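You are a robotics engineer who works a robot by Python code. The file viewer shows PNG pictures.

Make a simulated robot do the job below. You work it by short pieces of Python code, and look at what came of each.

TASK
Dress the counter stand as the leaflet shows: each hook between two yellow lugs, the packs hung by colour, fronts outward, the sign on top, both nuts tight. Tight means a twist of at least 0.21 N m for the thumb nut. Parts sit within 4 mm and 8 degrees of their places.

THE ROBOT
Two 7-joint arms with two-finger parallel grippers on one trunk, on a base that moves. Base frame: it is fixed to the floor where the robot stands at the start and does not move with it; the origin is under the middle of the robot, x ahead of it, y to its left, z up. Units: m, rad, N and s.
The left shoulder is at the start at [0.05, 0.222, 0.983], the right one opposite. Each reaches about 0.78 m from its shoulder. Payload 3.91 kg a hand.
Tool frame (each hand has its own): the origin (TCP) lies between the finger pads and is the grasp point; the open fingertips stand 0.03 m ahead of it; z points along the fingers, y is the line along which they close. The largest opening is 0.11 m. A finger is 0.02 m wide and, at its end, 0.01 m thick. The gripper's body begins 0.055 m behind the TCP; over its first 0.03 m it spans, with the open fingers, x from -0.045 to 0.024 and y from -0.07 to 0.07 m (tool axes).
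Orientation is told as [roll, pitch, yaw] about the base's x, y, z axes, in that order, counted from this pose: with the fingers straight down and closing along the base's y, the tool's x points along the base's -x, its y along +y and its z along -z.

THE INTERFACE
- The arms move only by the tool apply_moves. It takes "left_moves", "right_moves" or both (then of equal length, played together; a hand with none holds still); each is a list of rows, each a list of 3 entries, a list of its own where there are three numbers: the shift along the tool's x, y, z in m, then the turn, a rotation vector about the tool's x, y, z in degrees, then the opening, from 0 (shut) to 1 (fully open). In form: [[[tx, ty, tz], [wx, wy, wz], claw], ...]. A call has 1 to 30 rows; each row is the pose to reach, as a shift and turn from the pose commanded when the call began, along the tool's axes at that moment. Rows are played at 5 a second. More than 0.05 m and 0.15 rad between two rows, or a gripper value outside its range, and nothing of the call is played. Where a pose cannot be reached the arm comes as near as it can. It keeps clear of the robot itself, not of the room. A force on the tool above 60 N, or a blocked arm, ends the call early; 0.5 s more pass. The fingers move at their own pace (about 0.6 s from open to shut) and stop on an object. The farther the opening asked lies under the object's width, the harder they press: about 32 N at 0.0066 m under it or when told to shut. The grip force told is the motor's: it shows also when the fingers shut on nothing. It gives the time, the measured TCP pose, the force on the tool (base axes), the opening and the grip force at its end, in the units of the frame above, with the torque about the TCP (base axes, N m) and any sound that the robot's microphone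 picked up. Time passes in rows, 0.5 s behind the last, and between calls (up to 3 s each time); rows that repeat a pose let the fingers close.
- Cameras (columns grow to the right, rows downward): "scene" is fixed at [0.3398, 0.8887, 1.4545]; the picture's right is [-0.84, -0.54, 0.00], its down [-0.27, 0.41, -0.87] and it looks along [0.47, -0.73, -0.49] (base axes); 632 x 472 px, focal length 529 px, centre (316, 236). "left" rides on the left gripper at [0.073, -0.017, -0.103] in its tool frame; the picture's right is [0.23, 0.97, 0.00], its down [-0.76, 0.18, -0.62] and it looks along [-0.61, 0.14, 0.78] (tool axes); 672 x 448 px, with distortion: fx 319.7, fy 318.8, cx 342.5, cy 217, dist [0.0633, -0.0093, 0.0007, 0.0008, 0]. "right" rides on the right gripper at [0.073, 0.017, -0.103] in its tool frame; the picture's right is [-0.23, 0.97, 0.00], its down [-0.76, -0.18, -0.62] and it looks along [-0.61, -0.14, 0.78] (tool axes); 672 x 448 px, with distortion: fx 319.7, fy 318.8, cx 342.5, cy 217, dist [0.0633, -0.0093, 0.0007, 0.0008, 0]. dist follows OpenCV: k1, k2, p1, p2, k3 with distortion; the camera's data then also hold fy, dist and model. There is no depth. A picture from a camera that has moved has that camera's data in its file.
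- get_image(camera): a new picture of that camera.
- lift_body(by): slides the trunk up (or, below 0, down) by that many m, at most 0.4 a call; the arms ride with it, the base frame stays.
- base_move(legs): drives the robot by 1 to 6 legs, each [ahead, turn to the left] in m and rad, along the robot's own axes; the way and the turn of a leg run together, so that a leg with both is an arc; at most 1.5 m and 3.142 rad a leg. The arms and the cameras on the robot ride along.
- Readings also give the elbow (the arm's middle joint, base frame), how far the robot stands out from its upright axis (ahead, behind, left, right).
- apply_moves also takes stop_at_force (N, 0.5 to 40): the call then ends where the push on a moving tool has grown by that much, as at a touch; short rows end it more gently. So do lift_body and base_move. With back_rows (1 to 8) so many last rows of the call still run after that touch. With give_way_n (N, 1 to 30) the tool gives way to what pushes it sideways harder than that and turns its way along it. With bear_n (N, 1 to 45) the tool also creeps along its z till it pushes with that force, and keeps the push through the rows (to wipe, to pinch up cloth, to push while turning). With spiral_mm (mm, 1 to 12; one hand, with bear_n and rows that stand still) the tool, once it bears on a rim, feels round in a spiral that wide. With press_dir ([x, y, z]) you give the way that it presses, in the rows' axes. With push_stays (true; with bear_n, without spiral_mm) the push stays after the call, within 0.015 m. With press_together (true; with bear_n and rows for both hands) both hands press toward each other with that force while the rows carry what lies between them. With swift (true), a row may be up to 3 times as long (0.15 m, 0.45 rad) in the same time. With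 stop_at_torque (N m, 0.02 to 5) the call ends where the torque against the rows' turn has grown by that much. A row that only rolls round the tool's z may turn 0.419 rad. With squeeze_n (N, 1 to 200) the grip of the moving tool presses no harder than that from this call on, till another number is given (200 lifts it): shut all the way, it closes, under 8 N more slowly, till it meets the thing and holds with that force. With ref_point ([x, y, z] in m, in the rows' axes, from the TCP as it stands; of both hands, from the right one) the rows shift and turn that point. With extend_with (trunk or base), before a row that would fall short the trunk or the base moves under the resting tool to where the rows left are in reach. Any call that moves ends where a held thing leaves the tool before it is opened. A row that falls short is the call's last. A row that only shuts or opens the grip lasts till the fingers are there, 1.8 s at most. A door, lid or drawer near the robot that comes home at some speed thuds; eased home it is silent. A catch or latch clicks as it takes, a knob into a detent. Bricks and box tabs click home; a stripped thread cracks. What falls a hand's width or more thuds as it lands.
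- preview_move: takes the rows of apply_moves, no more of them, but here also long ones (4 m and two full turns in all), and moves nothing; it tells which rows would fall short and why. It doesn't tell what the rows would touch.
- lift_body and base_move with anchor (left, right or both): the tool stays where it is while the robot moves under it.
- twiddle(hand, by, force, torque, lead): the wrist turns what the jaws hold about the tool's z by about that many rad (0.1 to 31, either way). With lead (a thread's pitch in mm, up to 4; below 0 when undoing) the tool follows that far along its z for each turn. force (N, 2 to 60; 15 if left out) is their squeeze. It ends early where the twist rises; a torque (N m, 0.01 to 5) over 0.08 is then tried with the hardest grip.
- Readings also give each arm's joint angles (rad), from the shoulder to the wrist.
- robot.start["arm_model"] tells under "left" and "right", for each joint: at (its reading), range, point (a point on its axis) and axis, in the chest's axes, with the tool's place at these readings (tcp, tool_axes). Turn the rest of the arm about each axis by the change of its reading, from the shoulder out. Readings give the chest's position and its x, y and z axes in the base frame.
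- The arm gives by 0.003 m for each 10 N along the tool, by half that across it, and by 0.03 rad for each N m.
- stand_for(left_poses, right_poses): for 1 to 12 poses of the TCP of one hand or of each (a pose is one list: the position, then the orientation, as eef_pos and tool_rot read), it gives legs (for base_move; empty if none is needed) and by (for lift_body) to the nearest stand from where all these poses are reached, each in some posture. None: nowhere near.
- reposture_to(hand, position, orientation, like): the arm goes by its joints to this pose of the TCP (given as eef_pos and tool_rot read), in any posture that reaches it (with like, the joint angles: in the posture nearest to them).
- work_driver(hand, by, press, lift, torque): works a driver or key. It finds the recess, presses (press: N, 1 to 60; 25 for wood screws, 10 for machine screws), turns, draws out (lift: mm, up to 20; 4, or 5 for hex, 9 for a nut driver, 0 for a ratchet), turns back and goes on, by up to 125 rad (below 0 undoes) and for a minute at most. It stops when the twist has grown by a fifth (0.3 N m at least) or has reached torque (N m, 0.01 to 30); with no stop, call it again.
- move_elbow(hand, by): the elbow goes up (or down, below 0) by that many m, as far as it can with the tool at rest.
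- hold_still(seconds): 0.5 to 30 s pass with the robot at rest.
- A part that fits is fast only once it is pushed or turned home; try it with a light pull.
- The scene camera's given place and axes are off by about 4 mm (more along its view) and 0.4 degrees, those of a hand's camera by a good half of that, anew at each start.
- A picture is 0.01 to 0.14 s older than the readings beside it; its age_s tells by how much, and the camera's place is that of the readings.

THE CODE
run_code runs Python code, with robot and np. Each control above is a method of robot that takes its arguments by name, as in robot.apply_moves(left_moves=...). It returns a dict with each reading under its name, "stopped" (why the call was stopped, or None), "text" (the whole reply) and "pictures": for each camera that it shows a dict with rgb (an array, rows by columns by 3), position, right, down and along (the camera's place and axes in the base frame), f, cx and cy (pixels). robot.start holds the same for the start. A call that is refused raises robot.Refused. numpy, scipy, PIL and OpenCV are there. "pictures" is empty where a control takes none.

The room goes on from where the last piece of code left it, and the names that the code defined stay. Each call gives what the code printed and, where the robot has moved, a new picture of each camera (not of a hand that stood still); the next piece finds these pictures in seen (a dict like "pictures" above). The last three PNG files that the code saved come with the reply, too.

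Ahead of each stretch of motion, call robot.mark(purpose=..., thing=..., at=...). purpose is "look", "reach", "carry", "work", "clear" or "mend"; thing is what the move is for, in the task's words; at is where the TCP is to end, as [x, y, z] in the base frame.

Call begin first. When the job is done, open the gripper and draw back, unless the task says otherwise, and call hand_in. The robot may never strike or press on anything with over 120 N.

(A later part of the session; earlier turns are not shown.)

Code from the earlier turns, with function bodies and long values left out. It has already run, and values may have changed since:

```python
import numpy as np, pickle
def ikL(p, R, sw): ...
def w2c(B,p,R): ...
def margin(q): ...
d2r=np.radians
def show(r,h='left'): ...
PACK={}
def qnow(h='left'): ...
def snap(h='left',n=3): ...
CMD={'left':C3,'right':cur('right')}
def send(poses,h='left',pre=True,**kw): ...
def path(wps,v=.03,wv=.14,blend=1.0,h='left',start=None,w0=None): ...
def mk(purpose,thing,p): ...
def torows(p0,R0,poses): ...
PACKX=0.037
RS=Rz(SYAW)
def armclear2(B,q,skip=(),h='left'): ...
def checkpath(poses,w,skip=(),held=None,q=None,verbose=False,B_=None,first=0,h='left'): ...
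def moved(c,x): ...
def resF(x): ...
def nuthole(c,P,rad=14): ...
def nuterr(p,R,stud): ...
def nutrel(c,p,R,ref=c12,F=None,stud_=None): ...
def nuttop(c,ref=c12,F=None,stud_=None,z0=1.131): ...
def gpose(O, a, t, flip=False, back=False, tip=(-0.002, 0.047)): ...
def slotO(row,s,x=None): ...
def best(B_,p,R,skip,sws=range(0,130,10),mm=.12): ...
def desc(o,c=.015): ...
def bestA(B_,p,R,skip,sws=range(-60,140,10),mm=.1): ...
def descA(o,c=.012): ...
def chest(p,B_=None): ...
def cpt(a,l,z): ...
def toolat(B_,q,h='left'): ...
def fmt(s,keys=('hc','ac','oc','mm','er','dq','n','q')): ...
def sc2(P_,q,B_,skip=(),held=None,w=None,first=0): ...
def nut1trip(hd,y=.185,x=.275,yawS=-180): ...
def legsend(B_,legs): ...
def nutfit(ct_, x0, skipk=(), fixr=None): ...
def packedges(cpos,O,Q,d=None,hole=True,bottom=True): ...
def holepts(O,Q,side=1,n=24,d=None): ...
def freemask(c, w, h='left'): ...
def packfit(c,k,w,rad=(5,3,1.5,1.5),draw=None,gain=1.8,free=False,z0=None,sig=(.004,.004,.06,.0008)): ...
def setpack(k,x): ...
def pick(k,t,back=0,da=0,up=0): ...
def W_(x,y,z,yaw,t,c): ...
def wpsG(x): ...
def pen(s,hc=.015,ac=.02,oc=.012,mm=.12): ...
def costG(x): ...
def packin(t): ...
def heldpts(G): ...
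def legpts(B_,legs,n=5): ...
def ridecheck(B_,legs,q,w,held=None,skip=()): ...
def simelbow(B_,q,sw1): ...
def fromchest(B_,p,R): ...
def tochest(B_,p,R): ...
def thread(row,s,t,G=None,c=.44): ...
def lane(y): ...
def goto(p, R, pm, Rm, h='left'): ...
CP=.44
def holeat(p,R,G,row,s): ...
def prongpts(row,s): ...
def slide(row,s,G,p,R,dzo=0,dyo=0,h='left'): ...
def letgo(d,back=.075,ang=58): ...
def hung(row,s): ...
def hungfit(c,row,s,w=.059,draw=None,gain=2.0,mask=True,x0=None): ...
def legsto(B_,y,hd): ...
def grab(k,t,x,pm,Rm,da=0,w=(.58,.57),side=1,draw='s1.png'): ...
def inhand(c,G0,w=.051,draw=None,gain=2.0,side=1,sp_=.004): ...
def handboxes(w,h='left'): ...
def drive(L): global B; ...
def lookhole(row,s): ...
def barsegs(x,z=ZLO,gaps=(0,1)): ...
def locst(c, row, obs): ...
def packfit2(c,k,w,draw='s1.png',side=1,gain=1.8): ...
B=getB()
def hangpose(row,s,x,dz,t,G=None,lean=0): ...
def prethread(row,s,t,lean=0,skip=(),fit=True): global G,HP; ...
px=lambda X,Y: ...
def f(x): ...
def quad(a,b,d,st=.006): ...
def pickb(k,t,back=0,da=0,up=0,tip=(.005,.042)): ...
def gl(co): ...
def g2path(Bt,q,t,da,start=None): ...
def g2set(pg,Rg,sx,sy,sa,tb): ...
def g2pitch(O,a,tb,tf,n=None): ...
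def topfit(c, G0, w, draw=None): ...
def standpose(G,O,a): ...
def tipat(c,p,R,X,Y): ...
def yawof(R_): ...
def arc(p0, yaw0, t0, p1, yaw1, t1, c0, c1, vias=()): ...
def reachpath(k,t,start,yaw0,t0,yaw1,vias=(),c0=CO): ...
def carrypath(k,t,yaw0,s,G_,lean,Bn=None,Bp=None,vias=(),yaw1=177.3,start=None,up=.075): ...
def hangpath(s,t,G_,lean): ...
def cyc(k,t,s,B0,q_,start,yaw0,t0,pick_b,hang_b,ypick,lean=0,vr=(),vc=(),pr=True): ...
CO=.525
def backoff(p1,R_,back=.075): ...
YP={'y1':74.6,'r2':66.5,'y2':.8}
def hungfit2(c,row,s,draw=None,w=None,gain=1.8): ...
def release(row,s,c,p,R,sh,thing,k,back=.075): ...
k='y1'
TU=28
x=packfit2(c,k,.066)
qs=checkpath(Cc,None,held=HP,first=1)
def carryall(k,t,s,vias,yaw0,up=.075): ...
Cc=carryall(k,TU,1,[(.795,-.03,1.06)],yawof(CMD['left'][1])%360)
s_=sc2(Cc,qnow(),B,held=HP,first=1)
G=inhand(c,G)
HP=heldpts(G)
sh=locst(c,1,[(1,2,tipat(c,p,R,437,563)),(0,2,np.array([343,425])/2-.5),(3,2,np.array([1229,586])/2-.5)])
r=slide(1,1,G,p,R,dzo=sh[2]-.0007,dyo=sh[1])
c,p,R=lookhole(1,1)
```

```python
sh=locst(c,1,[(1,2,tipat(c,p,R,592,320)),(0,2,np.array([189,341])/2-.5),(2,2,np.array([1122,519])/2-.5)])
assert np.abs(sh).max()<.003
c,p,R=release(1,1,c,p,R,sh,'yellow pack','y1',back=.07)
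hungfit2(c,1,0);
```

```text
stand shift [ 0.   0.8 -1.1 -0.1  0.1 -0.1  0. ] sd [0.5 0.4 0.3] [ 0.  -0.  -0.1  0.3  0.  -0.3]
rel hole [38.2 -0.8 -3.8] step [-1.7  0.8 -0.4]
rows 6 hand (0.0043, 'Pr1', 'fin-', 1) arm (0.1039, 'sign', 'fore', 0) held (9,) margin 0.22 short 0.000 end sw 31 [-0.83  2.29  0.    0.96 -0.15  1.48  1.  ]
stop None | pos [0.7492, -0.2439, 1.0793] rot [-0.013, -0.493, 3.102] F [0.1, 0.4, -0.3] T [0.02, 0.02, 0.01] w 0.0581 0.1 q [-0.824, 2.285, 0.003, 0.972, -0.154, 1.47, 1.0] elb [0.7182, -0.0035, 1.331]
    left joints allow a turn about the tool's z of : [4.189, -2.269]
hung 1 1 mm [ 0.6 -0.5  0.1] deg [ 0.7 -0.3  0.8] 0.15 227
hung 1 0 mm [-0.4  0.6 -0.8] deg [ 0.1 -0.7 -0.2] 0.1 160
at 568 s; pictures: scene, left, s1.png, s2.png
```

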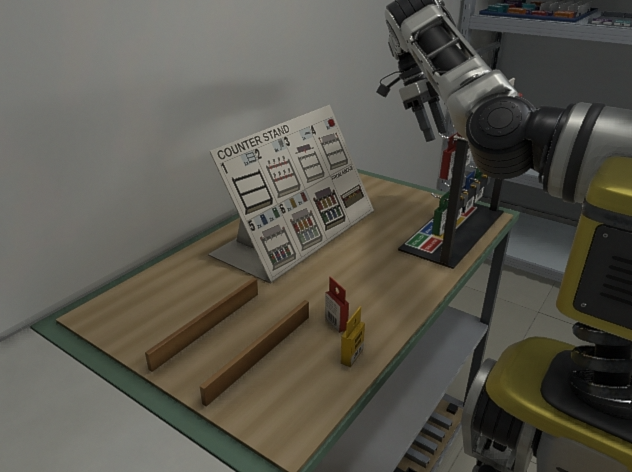

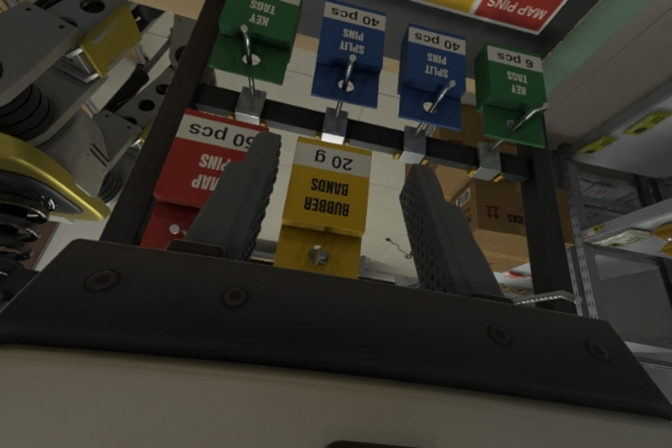

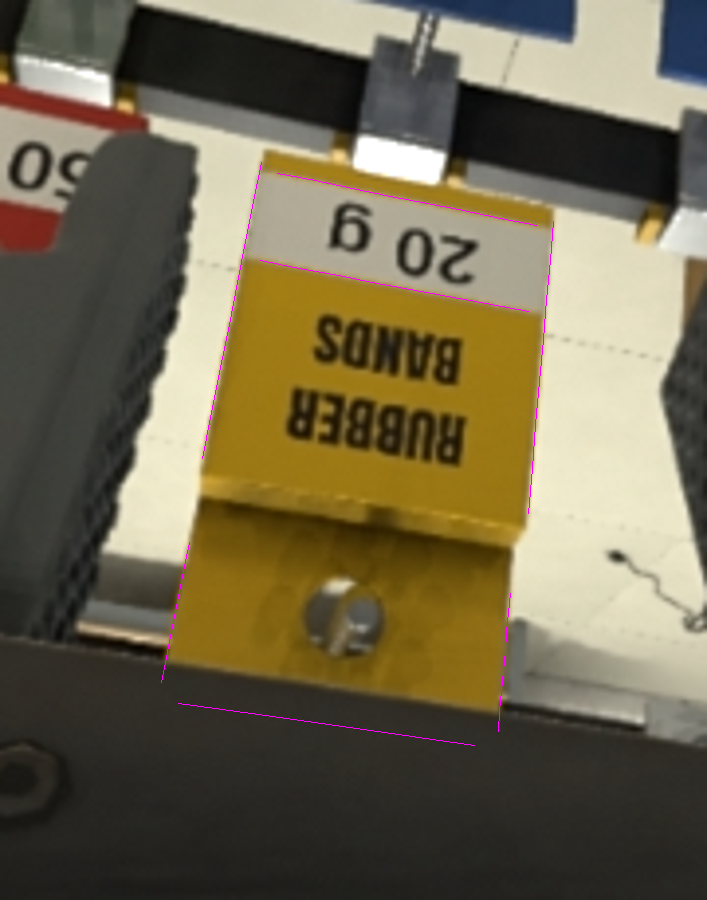

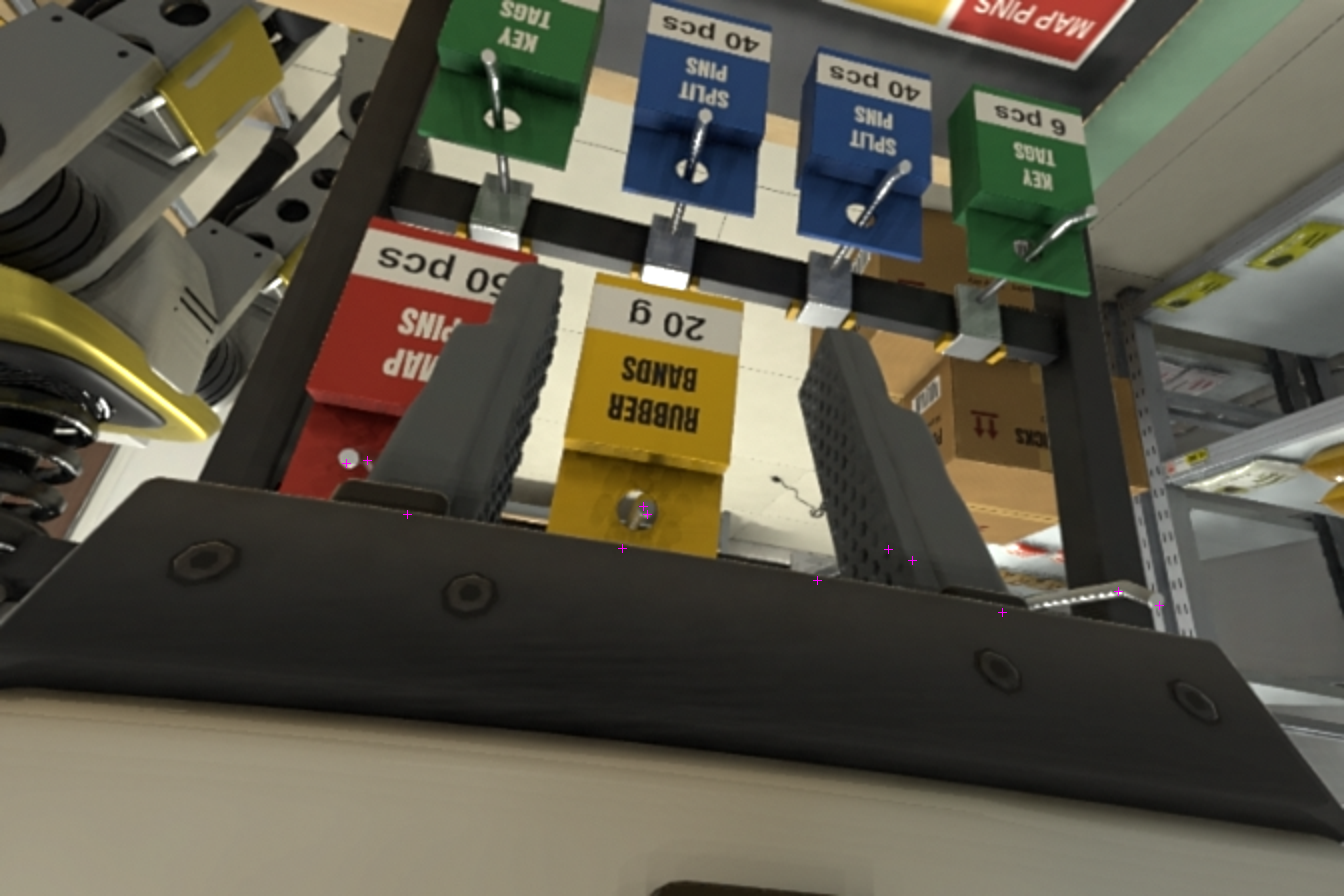

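```python
print(PACK['y2'],PACK['r2'])
def evalpick(k,t,B1,q_,start,yaw0,ypick,vias):
    A=reachpath(k,t,start,yaw0,28,ypick,vias=vias); A+=path([(*pick(k,t),.6)],v=.02,start=A[-1][:2],w0=.6)
    return sc2(A,q_,B1,skip=('P'+k,)),A
f_=lambda s_:'hc%.3f ac%.3f oc%.3f mm%.2f er%.3f dq%.2f n%d'%tuple(min(s_[a],1) if a!='n' else s_[a] for a in('hc','ac','oc','mm','er','dq','n'))
q_=qnow()
for yb in(.1,.02,-.06):
  for hd in(-92.3,-70,-50):
    L=legsto(B,yb,hd); B1=legpts(B,L)[-1]; st=toolat(B1,q_)
    for t in(14,):
      for yp in(0,360):
        s_,A=evalpick('y2',t,B1,q_,st,177.3+np.degrees(B1[2]-B[2]),yp,[(.78,.08,1.05)])
        print(yb,hd,t,yp,np.round(st[0],2),f_(s_),np.round(s_['q'],1))
```

```text
(np.float64(0.6644079891257977), np.float64(0.2608693690648666), np.float64(-3.144858833550651)) (np.float64(0.7319825965562333), np.float64(0.2020891301803415), np.float64(-2.0282235319071495))
0.1 -92.3 14 0 [ 0.75 -0.36  1.08] hc0.014 ac-0.020 oc1.000 mm0.00 er0.185 dq1.00 n26 [3.  1.7 0.7 2.2 2.2 1.4 0.8]
0.1 -92.3 14 360 [ 0.75 -0.36  1.08] hc0.019 ac0.063 oc1.000 mm0.00 er0.305 dq1.00 n26 [ 3.   2.6 -0.8  1.7 -2.9  2.   2.6]
0.1 -70 14 0 [ 0.89 -0.15  1.08] hc0.030 ac0.143 oc1.000 mm0.00 er0.074 dq1.00 n28 [-0.1  2.  -1.9  2.5 -0.7 -0.9 -3. ]
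0.1 -70 14 360 [ 0.89 -0.15  1.08] hc0.030 ac0.059 oc1.000 mm0.00 er0.275 dq1.00 n24 [ 2.8  2.6 -1.5  1.7 -2.7  2.   3. ]
0.1 -50 14 0 [0.93 0.08 1.08] hc0.030 ac0.136 oc1.000 mm0.00 er0.079 dq0.29 n31 [ 0.5  2.  -1.7  2.5 -2.9  0.8 -1. ]
0.1 -50 14 360 [0.93 0.08 1.08] hc0.030 ac0.139 oc1.000 mm0.00 er0.086 dq0.64 n21 [-0.7  2.2 -0.9  2.5 -0.2 -0.7  3. ]
0.02 -92.3 14 0 [ 0.74 -0.44  1.08] hc0.015 ac0.059 oc1.000 mm0.00 er0.137 dq1.00 n27 [-1.2 -0.4  1.4  2.  -2.1  1.2 -3. ]
0.02 -92.3 14 360 [ 0.74 -0.44  1.08] hc0.018 ac0.048 oc1.000 mm0.00 er0.264 dq1.00 n27 [ 2.4  2.6 -0.4  1.3 -2.9  2.   2.3]
0.02 -70 14 0 [ 0.88 -0.23  1.08] hc0.030 ac0.094 oc1.000 mm0.00 er0.553 dq1.00 n28 [-0.5  1.8 -1.8  2.3 -1.  -1.1 -2.6]
0.02 -70 14 360 [ 0.88 -0.23  1.08] hc0.030 ac0.138 oc1.000 mm0.00 er0.000 dq1.00 n24 [-0.6 -0.4  1.8  2.3 -2.4  1.7  2.9]
0.02 -50 14 0 [ 0.93 -0.    1.08] hc0.030 ac0.136 oc1.000 mm0.00 er0.049 dq0.42 n31 [ 0.8  2.2 -2.1  2.4 -2.9  0.5 -1.3]
0.02 -50 14 360 [ 0.93 -0.    1.08] hc0.030 ac0.146 oc1.000 mm0.00 er0.038 dq0.47 n21 [-0.2  2.1 -1.5  2.4 -0.5 -0.6  2.9]
-0.06 -92.3 14 0 [ 0.74 -0.52  1.08] hc0.012 ac0.049 oc1.000 mm0.00 er0.288 dq1.00 n29 [-0.7 -0.4  2.3  1.7  0.9 -1.6 -0.6]
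-0.06 -92.3 14 360 [ 0.74 -0.52  1.08] hc0.020 ac-0.011 oc1.000 mm0.00 er0.269 dq1.00 n29 [ 2.3  2.6 -0.5  1.1 -2.9  2.   2.5]
-0.06 -70 14 0 [ 0.88 -0.31  1.08] hc0.030 ac0.054 oc1.000 mm0.00 er0.527 dq1.00 n28 [-1.2  2.3  2.6  2.5  2.9 -2.  -3. ]
-0.06 -70 14 360 [ 0.88 -0.31  1.08] hc0.030 ac0.069 oc1.000 mm0.00 er0.302 dq1.00 n24 [ 3.   2.6 -0.7  1.6 -2.9  2.   1.4]
-0.06 -50 14 0 [ 0.93 -0.08  1.08] hc0.030 ac0.069 oc1.000 mm0.00 er0.352 dq1.00 n31 [ 3.   2.6 -1.8  2.4 -2.9  2.   2.3]
-0.06 -50 14 360 [ 0.93 -0.08  1.08] hc0.030 ac0.142 oc1.000 mm0.00 er0.331 dq1.00 n21 [-1.2  2.2 -1.2  2.2 -1.1 -1.  -2.5]
at 568 s; pictures: none, as the robot has not moved
```

```python
def posts(B_,p,R,skip,sws=range(-90,100,10),mm=.1):
    o=[]; pc,Rc=w2c(B_,p,R)
    for sw in sws:
        for q in ikL(pc,Rc,d2r(sw)):
            if margin(q)>mm and q[3]>.4 and q[1]>.9 and q[2]<.9:
                a=armclear2(B_,q,skip)[0]
                if a>.04: o.append((round(margin(q),2),sw,a,q))
    return o
for yb in(.1,.03,-.04):
  for hd in(-92,-75,-60,-45):
    B1=legpts(B,legsto(B,yb,hd))[-1]
    for t in(10,20):
        o=posts(B1,*pick('y2',t),('Py2',)); 
        if o:
            b=max(o,key=lambda a:a[0]); print(yb,hd,t,sorted(set(a[1] for a in o)),b[:3],np.round(b[3],1))
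```

```text
0.1 -92 20 [-80] (np.float64(0.25), -80, 0.113) [-0.7  1.4 -1.9  2.3  2.3  1.5  0.6]
0.03 -92 10 [-90] (np.float64(0.33), -90, 0.0501) [-0.5  1.3 -2.2  2.   2.1  1.5  0.9]
0.03 -92 20 [-90] (np.float64(0.42), -90, 0.0584) [-0.7  1.2 -2.   2.   2.2  1.6  0.8]
0.03 -75 10 [-60, -50] (np.float64(0.29), -60, 0.1305) [-0.6  1.8 -1.8  2.2  2.   1.1  0.6]
0.03 -60 10 [-50, -40, -30, -20, -10, 0, 10, 20] (np.float64(0.15), -40, 0.1438) [-0.7  2.1 -1.4  2.4  2.2  0.8  0.4]
0.03 -60 20 [-50, -40, -30, -20, -10, 0, 10] (np.float64(0.1), -50, 0.1541) [-1.   2.  -1.2  2.4  2.3  1.2  0.3]
-0.04 -75 10 [-70] (np.float64(0.44), -70, 0.0777) [-0.5  1.6 -2.1  2.   1.9  1.2  0.8]
-0.04 -60 10 [-50, -40, -30, -20, -10, 0, 10] (np.float64(0.34), -50, 0.1366) [-0.8  2.  -1.5  2.2  2.   0.9  0.6]
-0.04 -60 20 [-50, -40, -30, -20] (np.float64(0.3), -50, 0.1422) [-0.6  1.9 -1.7  2.2  2.1  1.1  0.4]
-0.04 -45 10 [-40, -30, -20, -10, 0, 10, 20, 30, 40, 50] (np.float64(0.25), -30, 0.1438) [-0.8  2.2 -1.2  2.3  2.1  0.6  0.5]
-0.04 -45 20 [-40, -30, -20, -10, 0, 10, 20, 30, 40] (np.float64(0.19), -40, 0.1541) [-1.   2.2 -1.1  2.3  2.3  1.   0.3]
at 568 s; pictures: none, as the robot has not moved
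```

```python
def tab(o):
    if not o: return '-'
    b=max(o,key=lambda a:a[0]); s_=sorted(set(a[1] for a in o)); return 'sw%d..%d m%.2f@%d %s'%(s_[0],s_[-1],b[0],b[1],np.round(b[3],1))
for yb in(.05,0,-.05):
  for hd in(-92,-75,-62,-50):
    B1=legpts(B,legsto(B,yb,hd))[-1]; print(yb,hd)
    print('   y2',tab(posts(B1,*pick('y2',16),('Py2',))),'| r2',tab(posts(B1,*pick('r2',22),('Pr2',))))
    print('   s2',tab(posts(B1,*hangpose(1,2,PACKX,0,16,None,2),())),'| s3',tab(posts(B1,*hangpose(1,3,PACKX,0,22,None,0),())))
```

```text
0.05 -92
   y2 sw-90..-90 m0.33@-90 [-0.5  1.3 -2.2  2.1  2.2  1.5  0.8] | r2 sw-50..-20 m0.28@-50 [-0.5  1.9 -1.7  2.2  2.5  0.6  1.7]
   s2 sw30..90 m0.65@70 [ 0.   1.9 -0.2  1.8 -0.9  1.3  1.7] | s3 sw30..90 m0.51@60 [-0.5  2.1  0.3  1.5 -0.7  1.3  1.5]
0.05 -75
   y2 sw-60..-50 m0.20@-60 [-0.6  1.7 -1.8  2.3  2.2  1.2  0.5] | r2 sw-40..40 m0.16@-30 [-0.8  2.2 -1.2  2.4 -0.1 -0.5 -1.9]
   s2 sw50..90 m0.54@80 [ 2.   1.  -2.   1.6 -1.1  1.5  1.7] | s3 -
0.05 -62
   y2 - | r2 sw-20..90 m0.15@-10 [-0.8  2.3 -0.8  2.4 -2.7  0.5  0.7]
   s2 - | s3 -
0.05 -50
   y2 - | r2 sw10..90 m0.21@10 [-0.8  2.4 -0.4  2.3 -2.2  0.6  0.2]
   s2 - | s3 -
0 -92
   y2 - | r2 sw-60..-50 m0.39@-60 [-0.6  1.7 -1.9  2.1  2.3  0.7  1.9]
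   s2 sw40..90 m0.53@70 [ 0.5  2.  -0.6  2.  -0.9  1.3  1.6] | s3 sw30..80 m0.66@70 [-0.2  1.9  0.   1.7 -0.9  1.3  1.6]
0 -75
   y2 - | r2 sw-40..30 m0.24@-40 [-0.8  2.1 -1.3  2.3 -0.4 -0.6 -1.7]
   s2 sw40..90 m0.44@90 [ 1.8  1.2 -1.7  1.8 -1.2  1.6  1.8] | s3 sw50..90 m0.53@80 [ 1.9  1.  -1.9  1.4 -1.   1.5  1.7]
0 -62
   y2 sw-50..10 m0.21@-50 [-0.7  1.9 -1.5  2.3  2.2  1.   0.4] | r2 sw-30..70 m0.19@-20 [-0.8  2.3 -1.   2.3  0.1 -0.5 -2.2]
   s2 sw60..60 m0.13@60 [-1.   2.4  0.8  1.5 -0.8  1.3  1.5] | s3 -
0 -50
   y2 sw-40..40 m0.13@-40 [-0.9  2.2 -1.1  2.4  2.3  0.9  0.4] | r2 sw-10..90 m0.21@0 [-0.8  2.3 -0.6  2.3 -2.5  0.5  0.4]
   s2 - | s3 -
-0.05 -92
   y2 - | r2 -
   s2 sw40..80 m0.40@70 [ 0.8  2.1 -0.9  2.1 -1.   1.3  1.6] | s3 sw30..60 m0.51@60 [ 0.2  2.1 -0.4  1.9 -0.8  1.2  1.5]
-0.05 -75
   y2 - | r2 sw-50..20 m0.34@-40 [-0.5  2.  -1.6  2.2 -0.6 -0.5 -1.7]
   s2 sw40..90 m0.57@70 [-0.4  2.   0.3  1.9 -0.9  1.3  1.7] | s3 sw40..80 m0.52@80 [ 2.   1.1 -2.   1.6 -1.   1.5  1.7]
-0.05 -62
   y2 sw-60..-30 m0.37@-50 [-0.4  1.9 -1.9  2.1  2.   1.   0.5] | r2 sw-40..50 m0.26@-30 [-0.8  2.2 -1.1  2.3 -0.3 -0.5 -1.9]
   s2 sw50..90 m0.55@80 [ 1.9  1.  -1.9  1.7 -1.1  1.5  1.7] | s3 -
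-0.05 -50
   y2 sw-40..30 m0.26@-40 [-0.8  2.1 -1.4  2.2  2.1  0.9  0.4] | r2 sw-20..90 m0.26@0 [-0.6  2.2 -0.9  2.3 -2.6  0.5  0.2]
   s2 - | s3 -
at 568 s; pictures: none, as the robot has not moved
```

```python
k='r2'; YP['r2']=np.degrees(PACK['r2'][2])+180; q_=qnow()
for t in(26,32,38):
  for via in([(.79,-.03,1.04)],[(.81,.0,1.03)]):
    s_,A=evalpick(k,t,B,q_,CMD['left'],177.3,YP[k],via); print(t,via,f_(s_),np.round(s_['q'],2))
    G_=packin(t); H_=heldpts(G_)
    for yb in(0.0,-.03):
        L=[(B[1]-yb,0)]; Bp=legpts(B,L)[-1]
        Cc=carrypath(k,t,YP[k],3,G_,0,B,Bp,vias=[(.80,.04,1.04)],up=.05); s2=sc2(Cc,s_['q'],B,skip=('Pr2',),held=H_,first=1)
        rc=ridecheck(B,L,s2['q'],.051,H_,skip=('Pr2',)); s3=sc2(hangpath(3,t,G_,0),s2['q'],Bp,skip=('Pr2',),first=0)
        print('    ',yb,f_(s2),[a[:2] for a in rc[1:]],f_(s3),np.round(s3['q'],2))
```

```text
26 [(0.79, -0.03, 1.04)] hc0.023 ac0.090 oc1.000 mm0.01 er0.007 dq0.25 n18 [-0.11  2.04 -1.34  2.38 -2.25  0.71  0.46]
     0.0 hc0.032 ac0.132 oc0.043 mm0.06 er0.000 dq0.37 n16 [(0.0509, 'Ha1'), (0.0722, 'sign'), (0.0485, 'Ha1')] hc0.017 ac0.077 oc1.000 mm0.12 er0.000 dq0.10 n6 [-0.37  2.44 -0.41  1.66 -0.06  1.09  0.97]
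     -0.03 hc0.032 ac0.134 oc0.041 mm0.06 er0.000 dq0.36 n16 [(0.0509, 'Ha1'), (0.0695, 'sign'), (0.0484, 'Ha0')] hc0.017 ac0.074 oc1.000 mm0.11 er0.000 dq0.09 n6 [-0.27  2.45 -0.51  1.77 -0.08  1.06  0.94]
26 [(0.81, 0.0, 1.03)] hc0.023 ac0.101 oc1.000 mm0.00 er0.004 dq0.25 n18 [-0.07  2.04 -1.36  2.38 -2.25  0.72  0.44]
     0.0 hc0.032 ac0.132 oc0.043 mm0.06 er0.000 dq0.35 n16 [(0.0509, 'Ha1'), (0.0712, 'sign'), (0.0485, 'Ha1')] hc0.017 ac0.076 oc1.000 mm0.15 er0.000 dq0.10 n6 [-0.36  2.42 -0.4   1.66 -0.1   1.09  1.  ]
     -0.03 hc0.032 ac0.134 oc0.041 mm0.06 er0.000 dq0.35 n16 [(0.0509, 'Ha1'), (0.0684, 'sign'), (0.0484, 'Ha0')] hc0.017 ac0.072 oc1.000 mm0.14 er0.000 dq0.09 n6 [-0.25  2.43 -0.5   1.77 -0.12  1.06  0.97]
32 [(0.79, -0.03, 1.04)] hc0.023 ac0.070 oc1.000 mm0.01 er0.000 dq0.23 n18 [-0.23  1.99 -1.17  2.36 -2.14  0.84  0.45]
     0.0 hc0.032 ac0.115 oc0.043 mm0.08 er0.000 dq0.31 n16 [(0.0509, 'Ha0'), (0.0618, 'sign'), (0.0485, 'Ha1')] hc0.017 ac0.067 oc1.000 mm0.24 er0.000 dq0.11 n6 [-0.37  2.33 -0.37  1.6  -0.09  1.18  0.98]
     -0.03 hc0.032 ac0.117 oc0.041 mm0.07 er0.000 dq0.30 n16 [(0.051, 'Ha1'), (0.0598, 'sign'), (0.0484, 'Ha0')] hc0.017 ac0.064 oc1.000 mm0.22 er0.000 dq0.10 n6 [-0.25  2.34 -0.49  1.7  -0.11  1.15  0.95]
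32 [(0.81, 0.0, 1.03)] hc0.023 ac0.079 oc1.000 mm0.02 er0.000 dq0.23 n18 [-0.23  1.99 -1.17  2.36 -2.14  0.84  0.45]
     0.0 hc0.032 ac0.115 oc0.043 mm0.08 er0.000 dq0.31 n16 [(0.0509, 'Ha0'), (0.0618, 'sign'), (0.0485, 'Ha1')] hc0.017 ac0.067 oc1.000 mm0.24 er0.000 dq0.11 n6 [-0.37  2.33 -0.37  1.6  -0.09  1.18  0.98]
     -0.03 hc0.032 ac0.117 oc0.041 mm0.07 er0.000 dq0.30 n16 [(0.051, 'Ha1'), (0.0598, 'sign'), (0.0484, 'Ha0')] hc0.017 ac0.064 oc1.000 mm0.22 er0.000 dq0.10 n6 [-0.25  2.34 -0.49  1.7  -0.1   1.15  0.94]
38 [(0.79, -0.03, 1.04)] hc0.023 ac0.049 oc1.000 mm0.06 er0.000 dq0.20 n18 [-0.42  1.96 -0.95  2.33 -2.05  0.95  0.45]
     0.0 hc0.032 ac0.099 oc0.043 mm0.10 er0.000 dq0.28 n16 [(0.0509, 'Ha0'), (0.0529, 'sign'), (0.0485, 'Ha1')] hc0.018 ac0.059 oc1.000 mm0.29 er0.000 dq0.12 n6 [-0.41  2.28 -0.37  1.53 -0.03  1.26  0.92]
     -0.03 hc0.032 ac0.101 oc0.041 mm0.10 er0.000 dq0.28 n16 [(0.051, 'Ha1'), (0.0521, 'sign'), (0.0484, 'Ha0')] hc0.018 ac0.057 oc1.000 mm0.27 er0.000 dq0.11 n6 [-0.29  2.29 -0.5   1.64 -0.04  1.23  0.89]
38 [(0.81, 0.0, 1.03)] hc0.023 ac0.057 oc1.000 mm0.06 er0.000 dq0.20 n18 [-0.41  1.95 -0.95  2.33 -2.05  0.96  0.45]
     0.0 hc0.032 ac0.099 oc0.043 mm0.10 er0.000 dq0.28 n16 [(0.0509, 'Ha0'), (0.0528, 'sign'), (0.0485, 'Ha1')] hc0.018 ac0.059 oc1.000 mm0.29 er0.000 dq0.12 n6 [-0.41  2.28 -0.36  1.53 -0.03  1.26  0.93]
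     -0.03 hc0.032 ac0.101 oc0.041 mm0.10 er0.000 dq0.28 n16 [(0.051, 'Ha1'), (0.052, 'sign'), (0.0484, 'Ha0')] hc0.018 ac0.057 oc1.000 mm0.28 er0.000 dq0.11 n6 [-0.28  2.29 -0.49  1.64 -0.04  1.23  0.89]
at 568 s; pictures: none, as the robot has not moved
```

```python
TU=34; pa,Ra=pick(k,TU,.055)
A=path(arc(CMD['left'][0],177.3,28,pa+[.035,-.028,.018],YP[k]+8,TU,CO,.6,[(.795,-.05,1.03)])+[(pa,Ra,.6)],v=.035,wv=.148)
Af=A+path([(*pick(k,TU),.6)],v=.02,start=A[-1][:2],w0=.6)
qs=checkpath(Af,None,verbose=True)
print(robot.preview_move(left_moves=torows(*CMD['left'],Af))['text'])
```

```text
0 [ 0.758 -0.213  1.073] [-0.76  2.24 -0.03  1.04 -0.23  1.5   0.87] sw33 (0.0392, 'Ha1', 'tip+') (0.1438, 'sign', 'fore') (9,)
1 [ 0.765 -0.182  1.065] [-0.69  2.2  -0.08  1.11 -0.32  1.51  0.74] sw35 (0.0453, 'Ha1', 'fin+') (0.1501, 'sign', 'fore') (9,)
2 [ 0.772 -0.151  1.057] [-0.61  2.16 -0.14  1.19 -0.41  1.52  0.62] sw37 (0.0478, 'Ha0', 'fin+') (0.15, 'Ha0', 'fore') (9,)
3 [ 0.779 -0.12   1.049] [-0.51  2.13 -0.22  1.28 -0.51  1.52  0.5 ] sw38 (0.0488, 'Ha0', 'housing') (0.1448, 'Ha0', 'fore') (9,)
4 [ 0.786 -0.089  1.04 ] [-0.41  2.1  -0.32  1.36 -0.6   1.52  0.38] sw39 (0.0576, 'Ha0', 'housing') (0.1388, 'Ha0', 'fore') (9,)
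5 [ 0.791 -0.059  1.031] [-0.31  2.1  -0.43  1.46 -0.69  1.49  0.26] sw38 (0.0767, 'Ha0', 'housing') (0.1312, 'Ha0', 'fore') (9,)
6 [ 0.789 -0.029  1.02 ] [-0.23  2.12 -0.54  1.58 -0.77  1.43  0.17] sw37 (0.0833, 'Ha0', 'housing') (0.1192, 'Ha0', 'fore') (9,)
7 [0.782 0.    1.006] [-0.17  2.14 -0.64  1.72 -0.85  1.35  0.09] sw35 (0.0896, 'Ha0', 'housing') (0.1057, 'Ha0', 'fore') (9,)
8 [0.774 0.029 0.993] [-0.13  2.17 -0.72  1.85 -0.94  1.25  0.04] sw32 (0.0922, 'Ha0', 'wrist') (0.0984, 'Ha0', 'fore') (9,)
9 [0.767 0.058 0.979] [-0.12  2.2  -0.8   1.99 -1.06  1.15  0.  ] sw29 (0.0885, 'sign', 'wrist') (0.0879, 'nutL', 'fore') (9,)
10 [0.759 0.087 0.966] [-0.14  2.22 -0.87  2.11 -1.2   1.03 -0.  ] sw25 (0.0703, 'sign', 'wrist') (0.0814, 'sign', 'fore') (9,)
11 [0.751 0.116 0.952] [-0.18  2.24 -0.92  2.23 -1.39  0.92  0.04] sw20 (0.0584, 'Pr2', 'tip+') (0.0868, 'sign', 'fore') (9,)
12 [0.735 0.141 0.939] [-0.24  2.23 -0.95  2.35 -1.63  0.84  0.18] sw16 (0.0344, 'Pr2', 'tip+') (0.1, 'sign', 'fore') (9,)
13 [0.712 0.162 0.926] [-0.3   2.17 -0.96  2.46 -1.91  0.87  0.39] sw15 (0.0195, 'Pr2', 'tip-') (0.1197, 'sign', 'fore') (9,)
14 [0.717 0.171 0.911] [-0.33  2.11 -0.99  2.43 -1.98  0.86  0.42] sw13 (0.0107, 'Pr2', 'tip-') (0.131, 'sign', 'fore') (9,)
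15 [0.721 0.18  0.895] [-0.35  2.05 -1.02  2.39 -2.05  0.86  0.45] sw11 (0.007, 'Pr2', 'tip-') (0.142, 'sign', 'fore') (9,)
16 [0.726 0.189 0.88 ] [-0.37  1.99 -1.04  2.35 -2.11  0.85  0.48] sw9 (0.007, 'Pr2', 'tip-') (0.1309, 'Pr2', 'fore') (9,)
rows 17 hand (0.007, 'Pr2', 'tip-', 15) arm (0.0814, 'sign', 'fore', 10) held (9,) margin 0.06 short 0.000 end sw 9 [-0.37  1.99 -1.04  2.35 -2.11  0.85  0.48]
every row is in reach
at 568 s; pictures: scene
```

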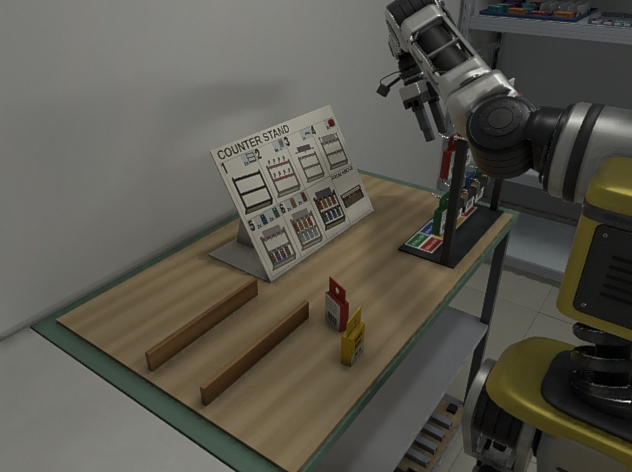

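```python
mk('reach','red pack',pick(k,TU)[0])
r=send(A); show(r)
c,p,R=snap('left',6); x=packfit2(c,k,.066)
```

```text
stop None | pos [0.7098, 0.1638, 0.9225] rot [0.001, -0.596, 1.108] F [-0.7, -0.1, -0.1] T [-0.01, 0.01, 0.0] w 0.0652 0.0 q [-0.312, 2.15, -0.956, 2.461, -1.93, 0.874, 0.407] elb [0.7504, 0.0951, 1.3536]
    left joints allow a turn about the tool's z of : [3.84, -2.618]
r2 [ 1.6 -0.9 -0.5  0.7] {'n': 277, 'rms': 0.36, 'per': [(0, 55, -0.15), (1, 25, 0.09), (2, 54, 0.05), (3, 24, 0.08), (4, 52, 0.21), (5, 49, -0.44), (6, 18, 0.6)]}
at 572 s; pictures: scene, left, s1.png
```

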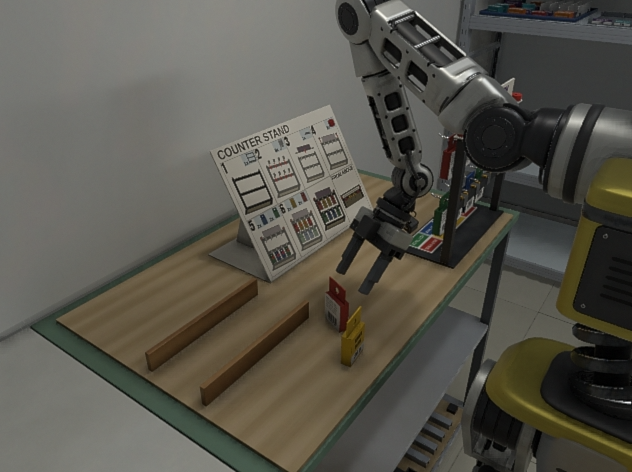

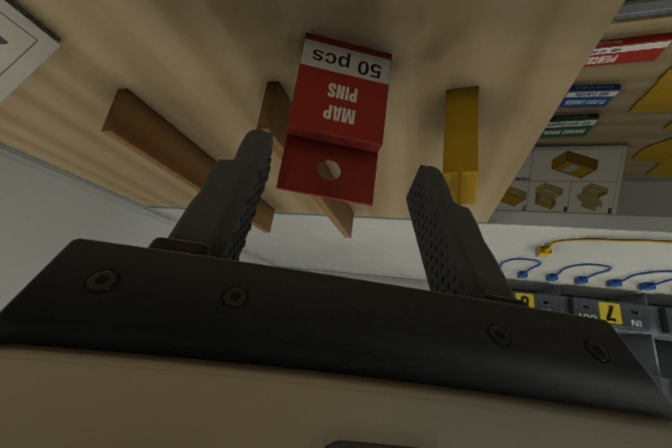

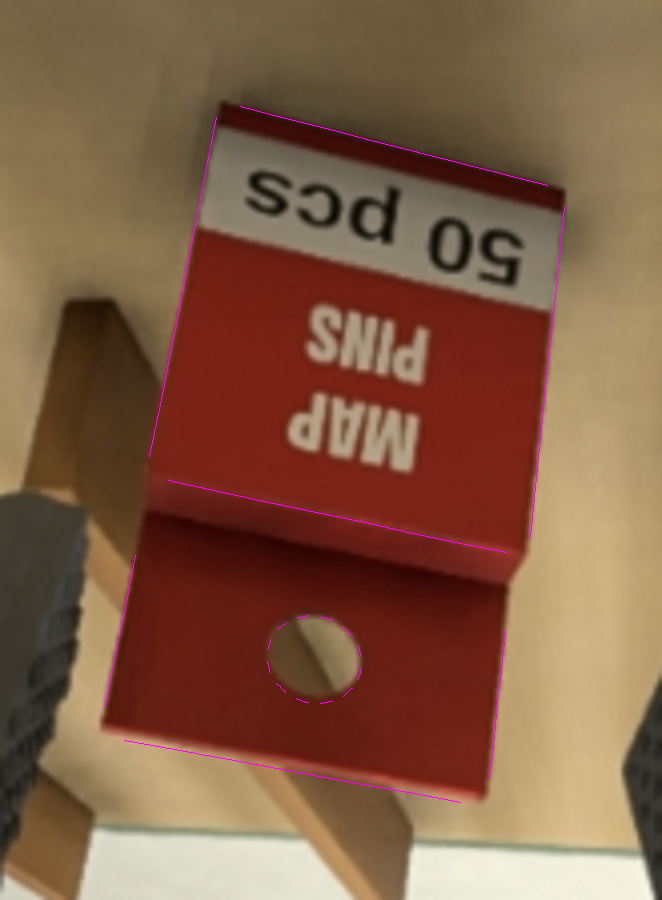

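```python
G=grab(k,TU,x,p,R,w=(.6,.58)); HP=heldpts(G)
yb=-.02; L=[(B[1]-yb,0)]; Bp=legpts(B,L)[-1]
Cc=carrypath(k,TU,yawof(CMD['left'][1])%360,3,G,0,B,Bp,vias=[(.80,.05,1.03)],start=CMD['left'],up=.04)
qs=checkpath(Cc,None,held=HP,first=1); print(Bp,ridecheck(B,L,qs[-1],.051,HP)); checkpath(hangpath(3,TU,G,0),None,q=qs[-1],B_=Bp);
print(robot.preview_move(left_moves=torows(*CMD['left'],Cc))['text'])
```

```text
rows 4 hand (0.0285, 'raila', 'tip-', 3) arm (0.1278, 'sign', 'fore', 0) held (9,) margin 0.09 short 0.000 end sw 9 [-0.36  2.02 -1.04  2.35 -2.08  0.83  0.45]
stop None | pos [0.727, 0.187, 0.8813] rot [-0.004, -0.59, 1.123] F [-1.0, -0.2, -0.2] T [0.03, 0.01, 0.0] w 0.0512 10.3 q [-0.36, 2.004, -1.042, 2.347, -2.096, 0.841, 0.468] elb [0.7718, 0.1049, 1.3144]
    left joints allow a turn about the tool's z of : [4.189, -2.618]
in hand [-1.8  0.  -1.  -3.8 -2.4 -5.1  0.1 -0.4  0.3] 0.21 338
rows 15 hand (0.0522, 'Ha0', 'tip+', 14) arm (0.1111, 'sign', 'fore', 3) held (0.0311, 'raila', 1) margin 0.11 short 0.000 end sw 28 [-0.44  2.22 -0.45  1.23 -0.08  1.47  0.81]
(np.float64(0.26634683506180884), np.float64(-0.019757310363601316), np.float64(-1.6155112463245995), 1.214) ((np.float64(0.26634683506180884), np.float64(-0.019757310363601316), np.float64(-1.6155112463245995), 1.214), (0.0519, 'Ha0', 'tip-'), (0.0583, 'sign', 'upper'), (0.0484, 'Ha0'))
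rows 6 hand (0.0195, 'frame', 'tip+', 5) arm (0.0634, 'sign', 'upper', 0) held (9,) margin 0.22 short 0.000 end sw 28 [-0.32  2.34 -0.47  1.64 -0.04  1.19  0.91]
every row is in reach
at 573 s; pictures: scene, left, s1.png
```

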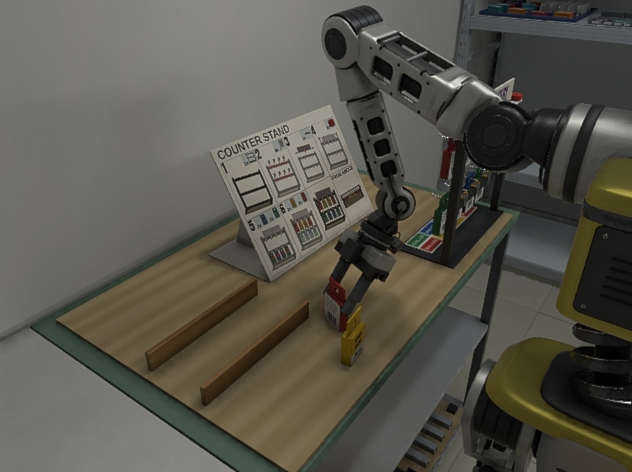

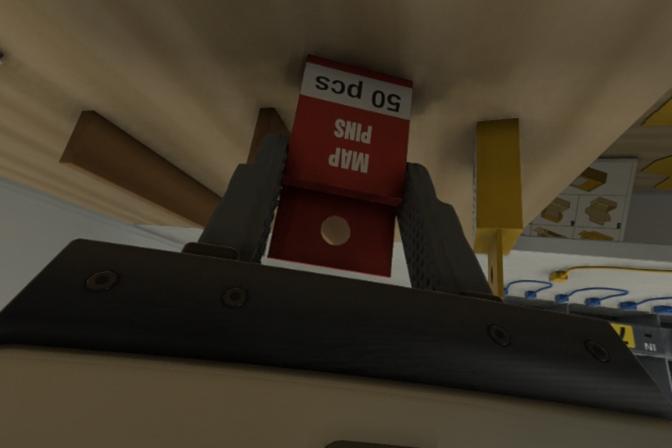

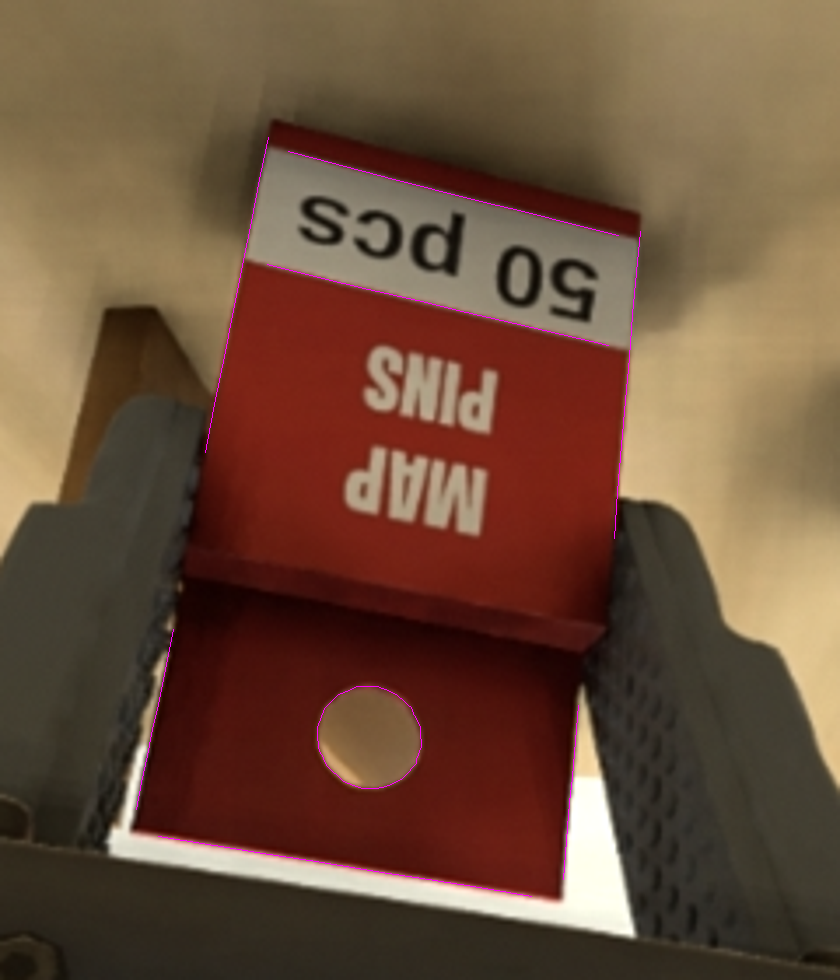

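```python
mk('carry','red pack',hangpose(1,3,PACKX,-.003,TU,G,0)[0])
r=send(Cc); show(r)
rc=ridecheck(B,L,qnow(),.051,HP); print(rc)
assert not r['stopped'] and rc[1][0]>.03 and rc[2][0]>.04 and rc[3][0]>.025
r=drive(L); assert not r['stopped']
c,p,R=prethread(1,3,TU,0)
```

```text
stop None | pos [0.7786, -0.145, 1.0838] rot [-0.007, -0.598, 3.103] F [1.1, 0.8, 0.3] T [0.01, -0.02, 0.02] w 0.0511 12.5 q [-0.443, 2.224, -0.454, 1.237, -0.073, 1.463, 0.803] elb [0.7349, 0.0625, 1.3666]
    left joints allow a turn about the tool's z of : [4.189, -2.618]
((np.float64(0.26634683506180884), np.float64(-0.019757310363601316), np.float64(-1.6155112463245995), 1.214), (0.0511, 'Ha0', 'tip-'), (0.0584, 'sign', 'upper'), (0.047, 'Ha0'))
left cmd vs read (array([-0.8, -0.1,  0.3]), array([-1.3,  2.3, -2.1]))
right cmd vs read (array([-0.6, -1.4, -0.8]), array([-1.9,  0.8,  2.6]))
None [ 0.266 -0.019 -1.614  1.214] -92.5 579.1
in hand [ 0.3  0.1  0.2  1.9 -2.  -1.1  0.1 -0.6 -0.3] 0.23 334
rows 3 hand (0.0297, 'Ha3', 'tip-', 2) arm (0.0641, 'sign', 'upper', 0) held (0.0123, 'Ha3', 2) margin 0.28 short 0.000 end sw 27 [-0.37  2.29 -0.48  1.43 -0.06  1.34  0.85]
stop None | pos [0.7273, -0.3838, 1.0811] rot [-0.003, -0.598, 3.101] F [1.1, 0.7, -1.2] T [0.03, -0.02, 0.03] w 0.0511 12.0 q [-0.358, 2.279, -0.48, 1.44, -0.065, 1.337, 0.855] elb [0.7137, -0.1713, 1.385]
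    left joints allow a turn about the tool's z of : [4.363, -2.443]
(array([86.6,  2. ,  5.4]), array([ 0. ,  0.1, -0.1])) (0.0686, 'sign', 'upper')
at 580 s; pictures: scene, right, left, s1.png, s2.png
```

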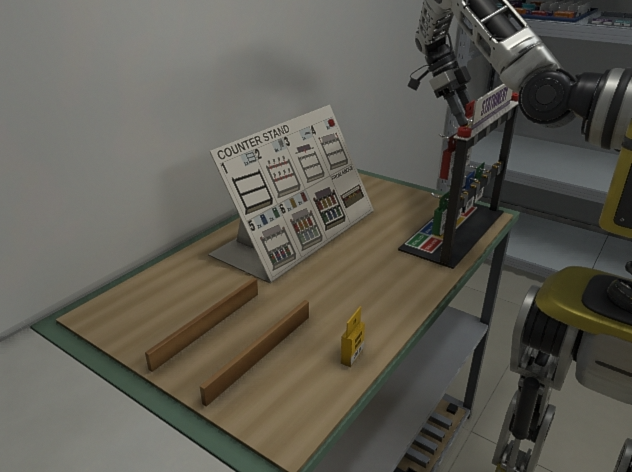

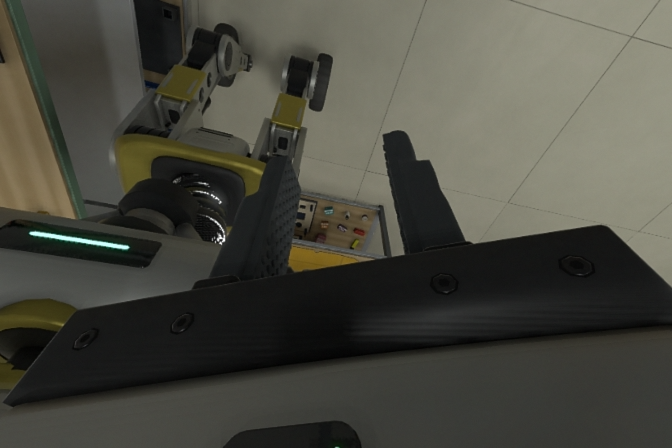

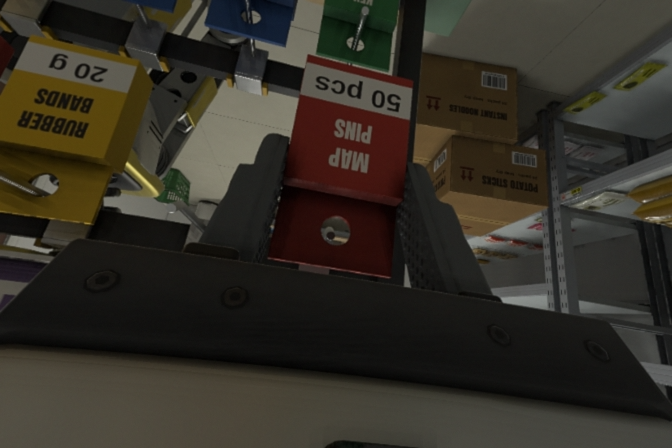

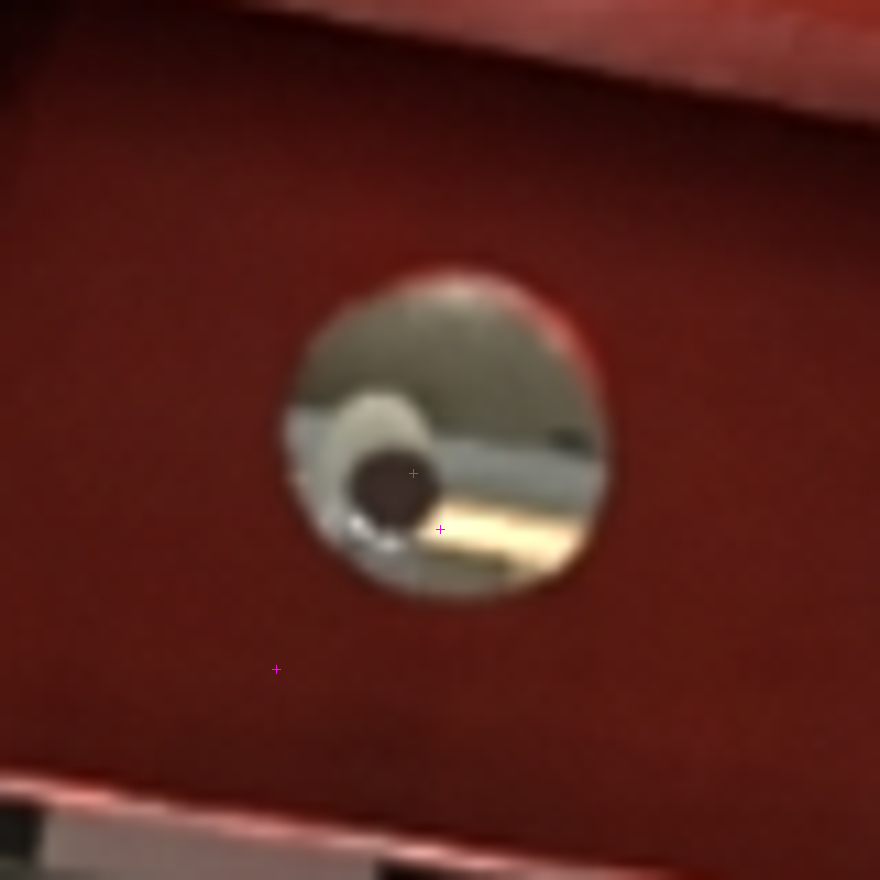

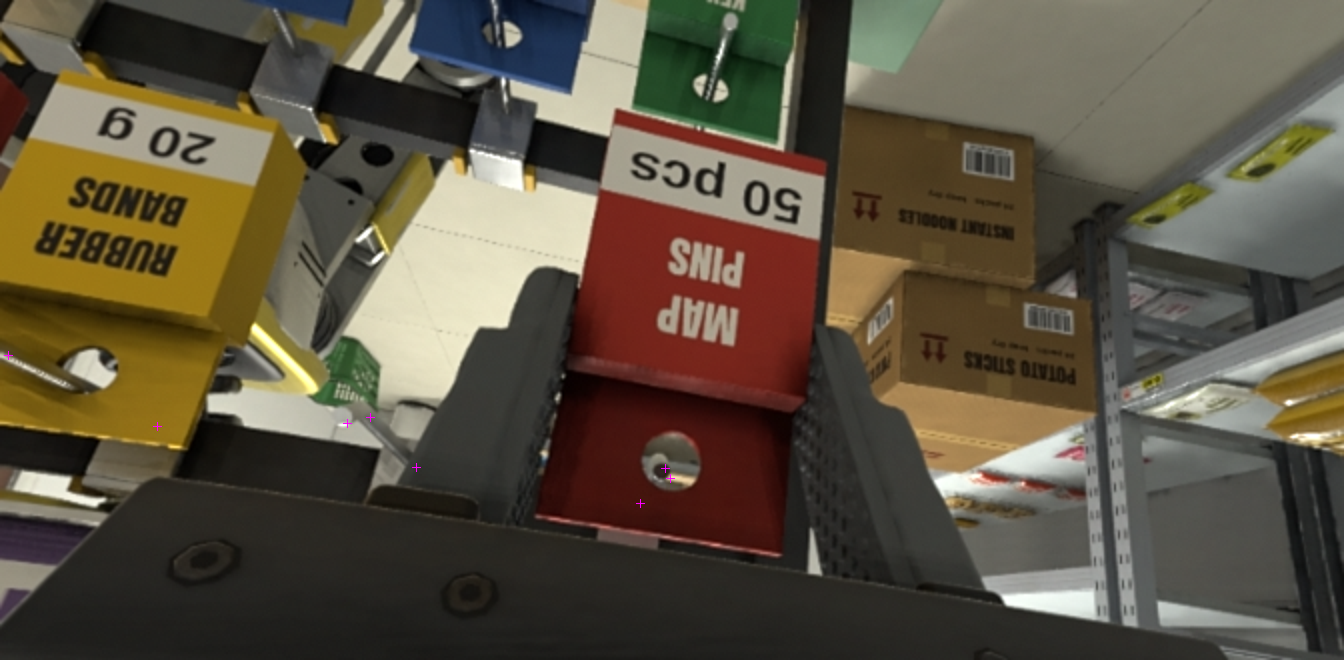

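```python
sh=locst(c,1,[(3,2,tipat(c,p,R,394,490)),(2,2,np.array([343,417])/2-.5)])
assert np.abs(sh).max()<.0035
r=slide(1,3,G,p,R,dzo=sh[2]-.0005,dyo=sh[1]); show(r)
c,p,R=lookhole(1,3)
```

```text
stand shift [-1.9  1.9 -1.8  0.   0.  -0.1  0.1] sd [1.7 0.5 0.5] [ 0.   0.1 -0.  -0.1]
stop None | pos [0.6778, -0.3832, 1.0707] rot [-0.003, -0.598, 3.101] F [0.3, -0.9, 2.6] T [-0.01, 0.05, 0.0] w 0.0511 12.0 q [-0.328, 2.327, -0.459, 1.63, -0.051, 1.187, 0.911] elb [0.7059, -0.168, 1.3989]
    left joints allow a turn about the tool's z of : [4.538, -2.269]
(array([37.8,  0.7, -5.5]), array([ 0. ,  0. , -0.1])) (0.0745, 'sign', 'upper')
at 583 s; pictures: scene, left, s1.png, s2.png
```

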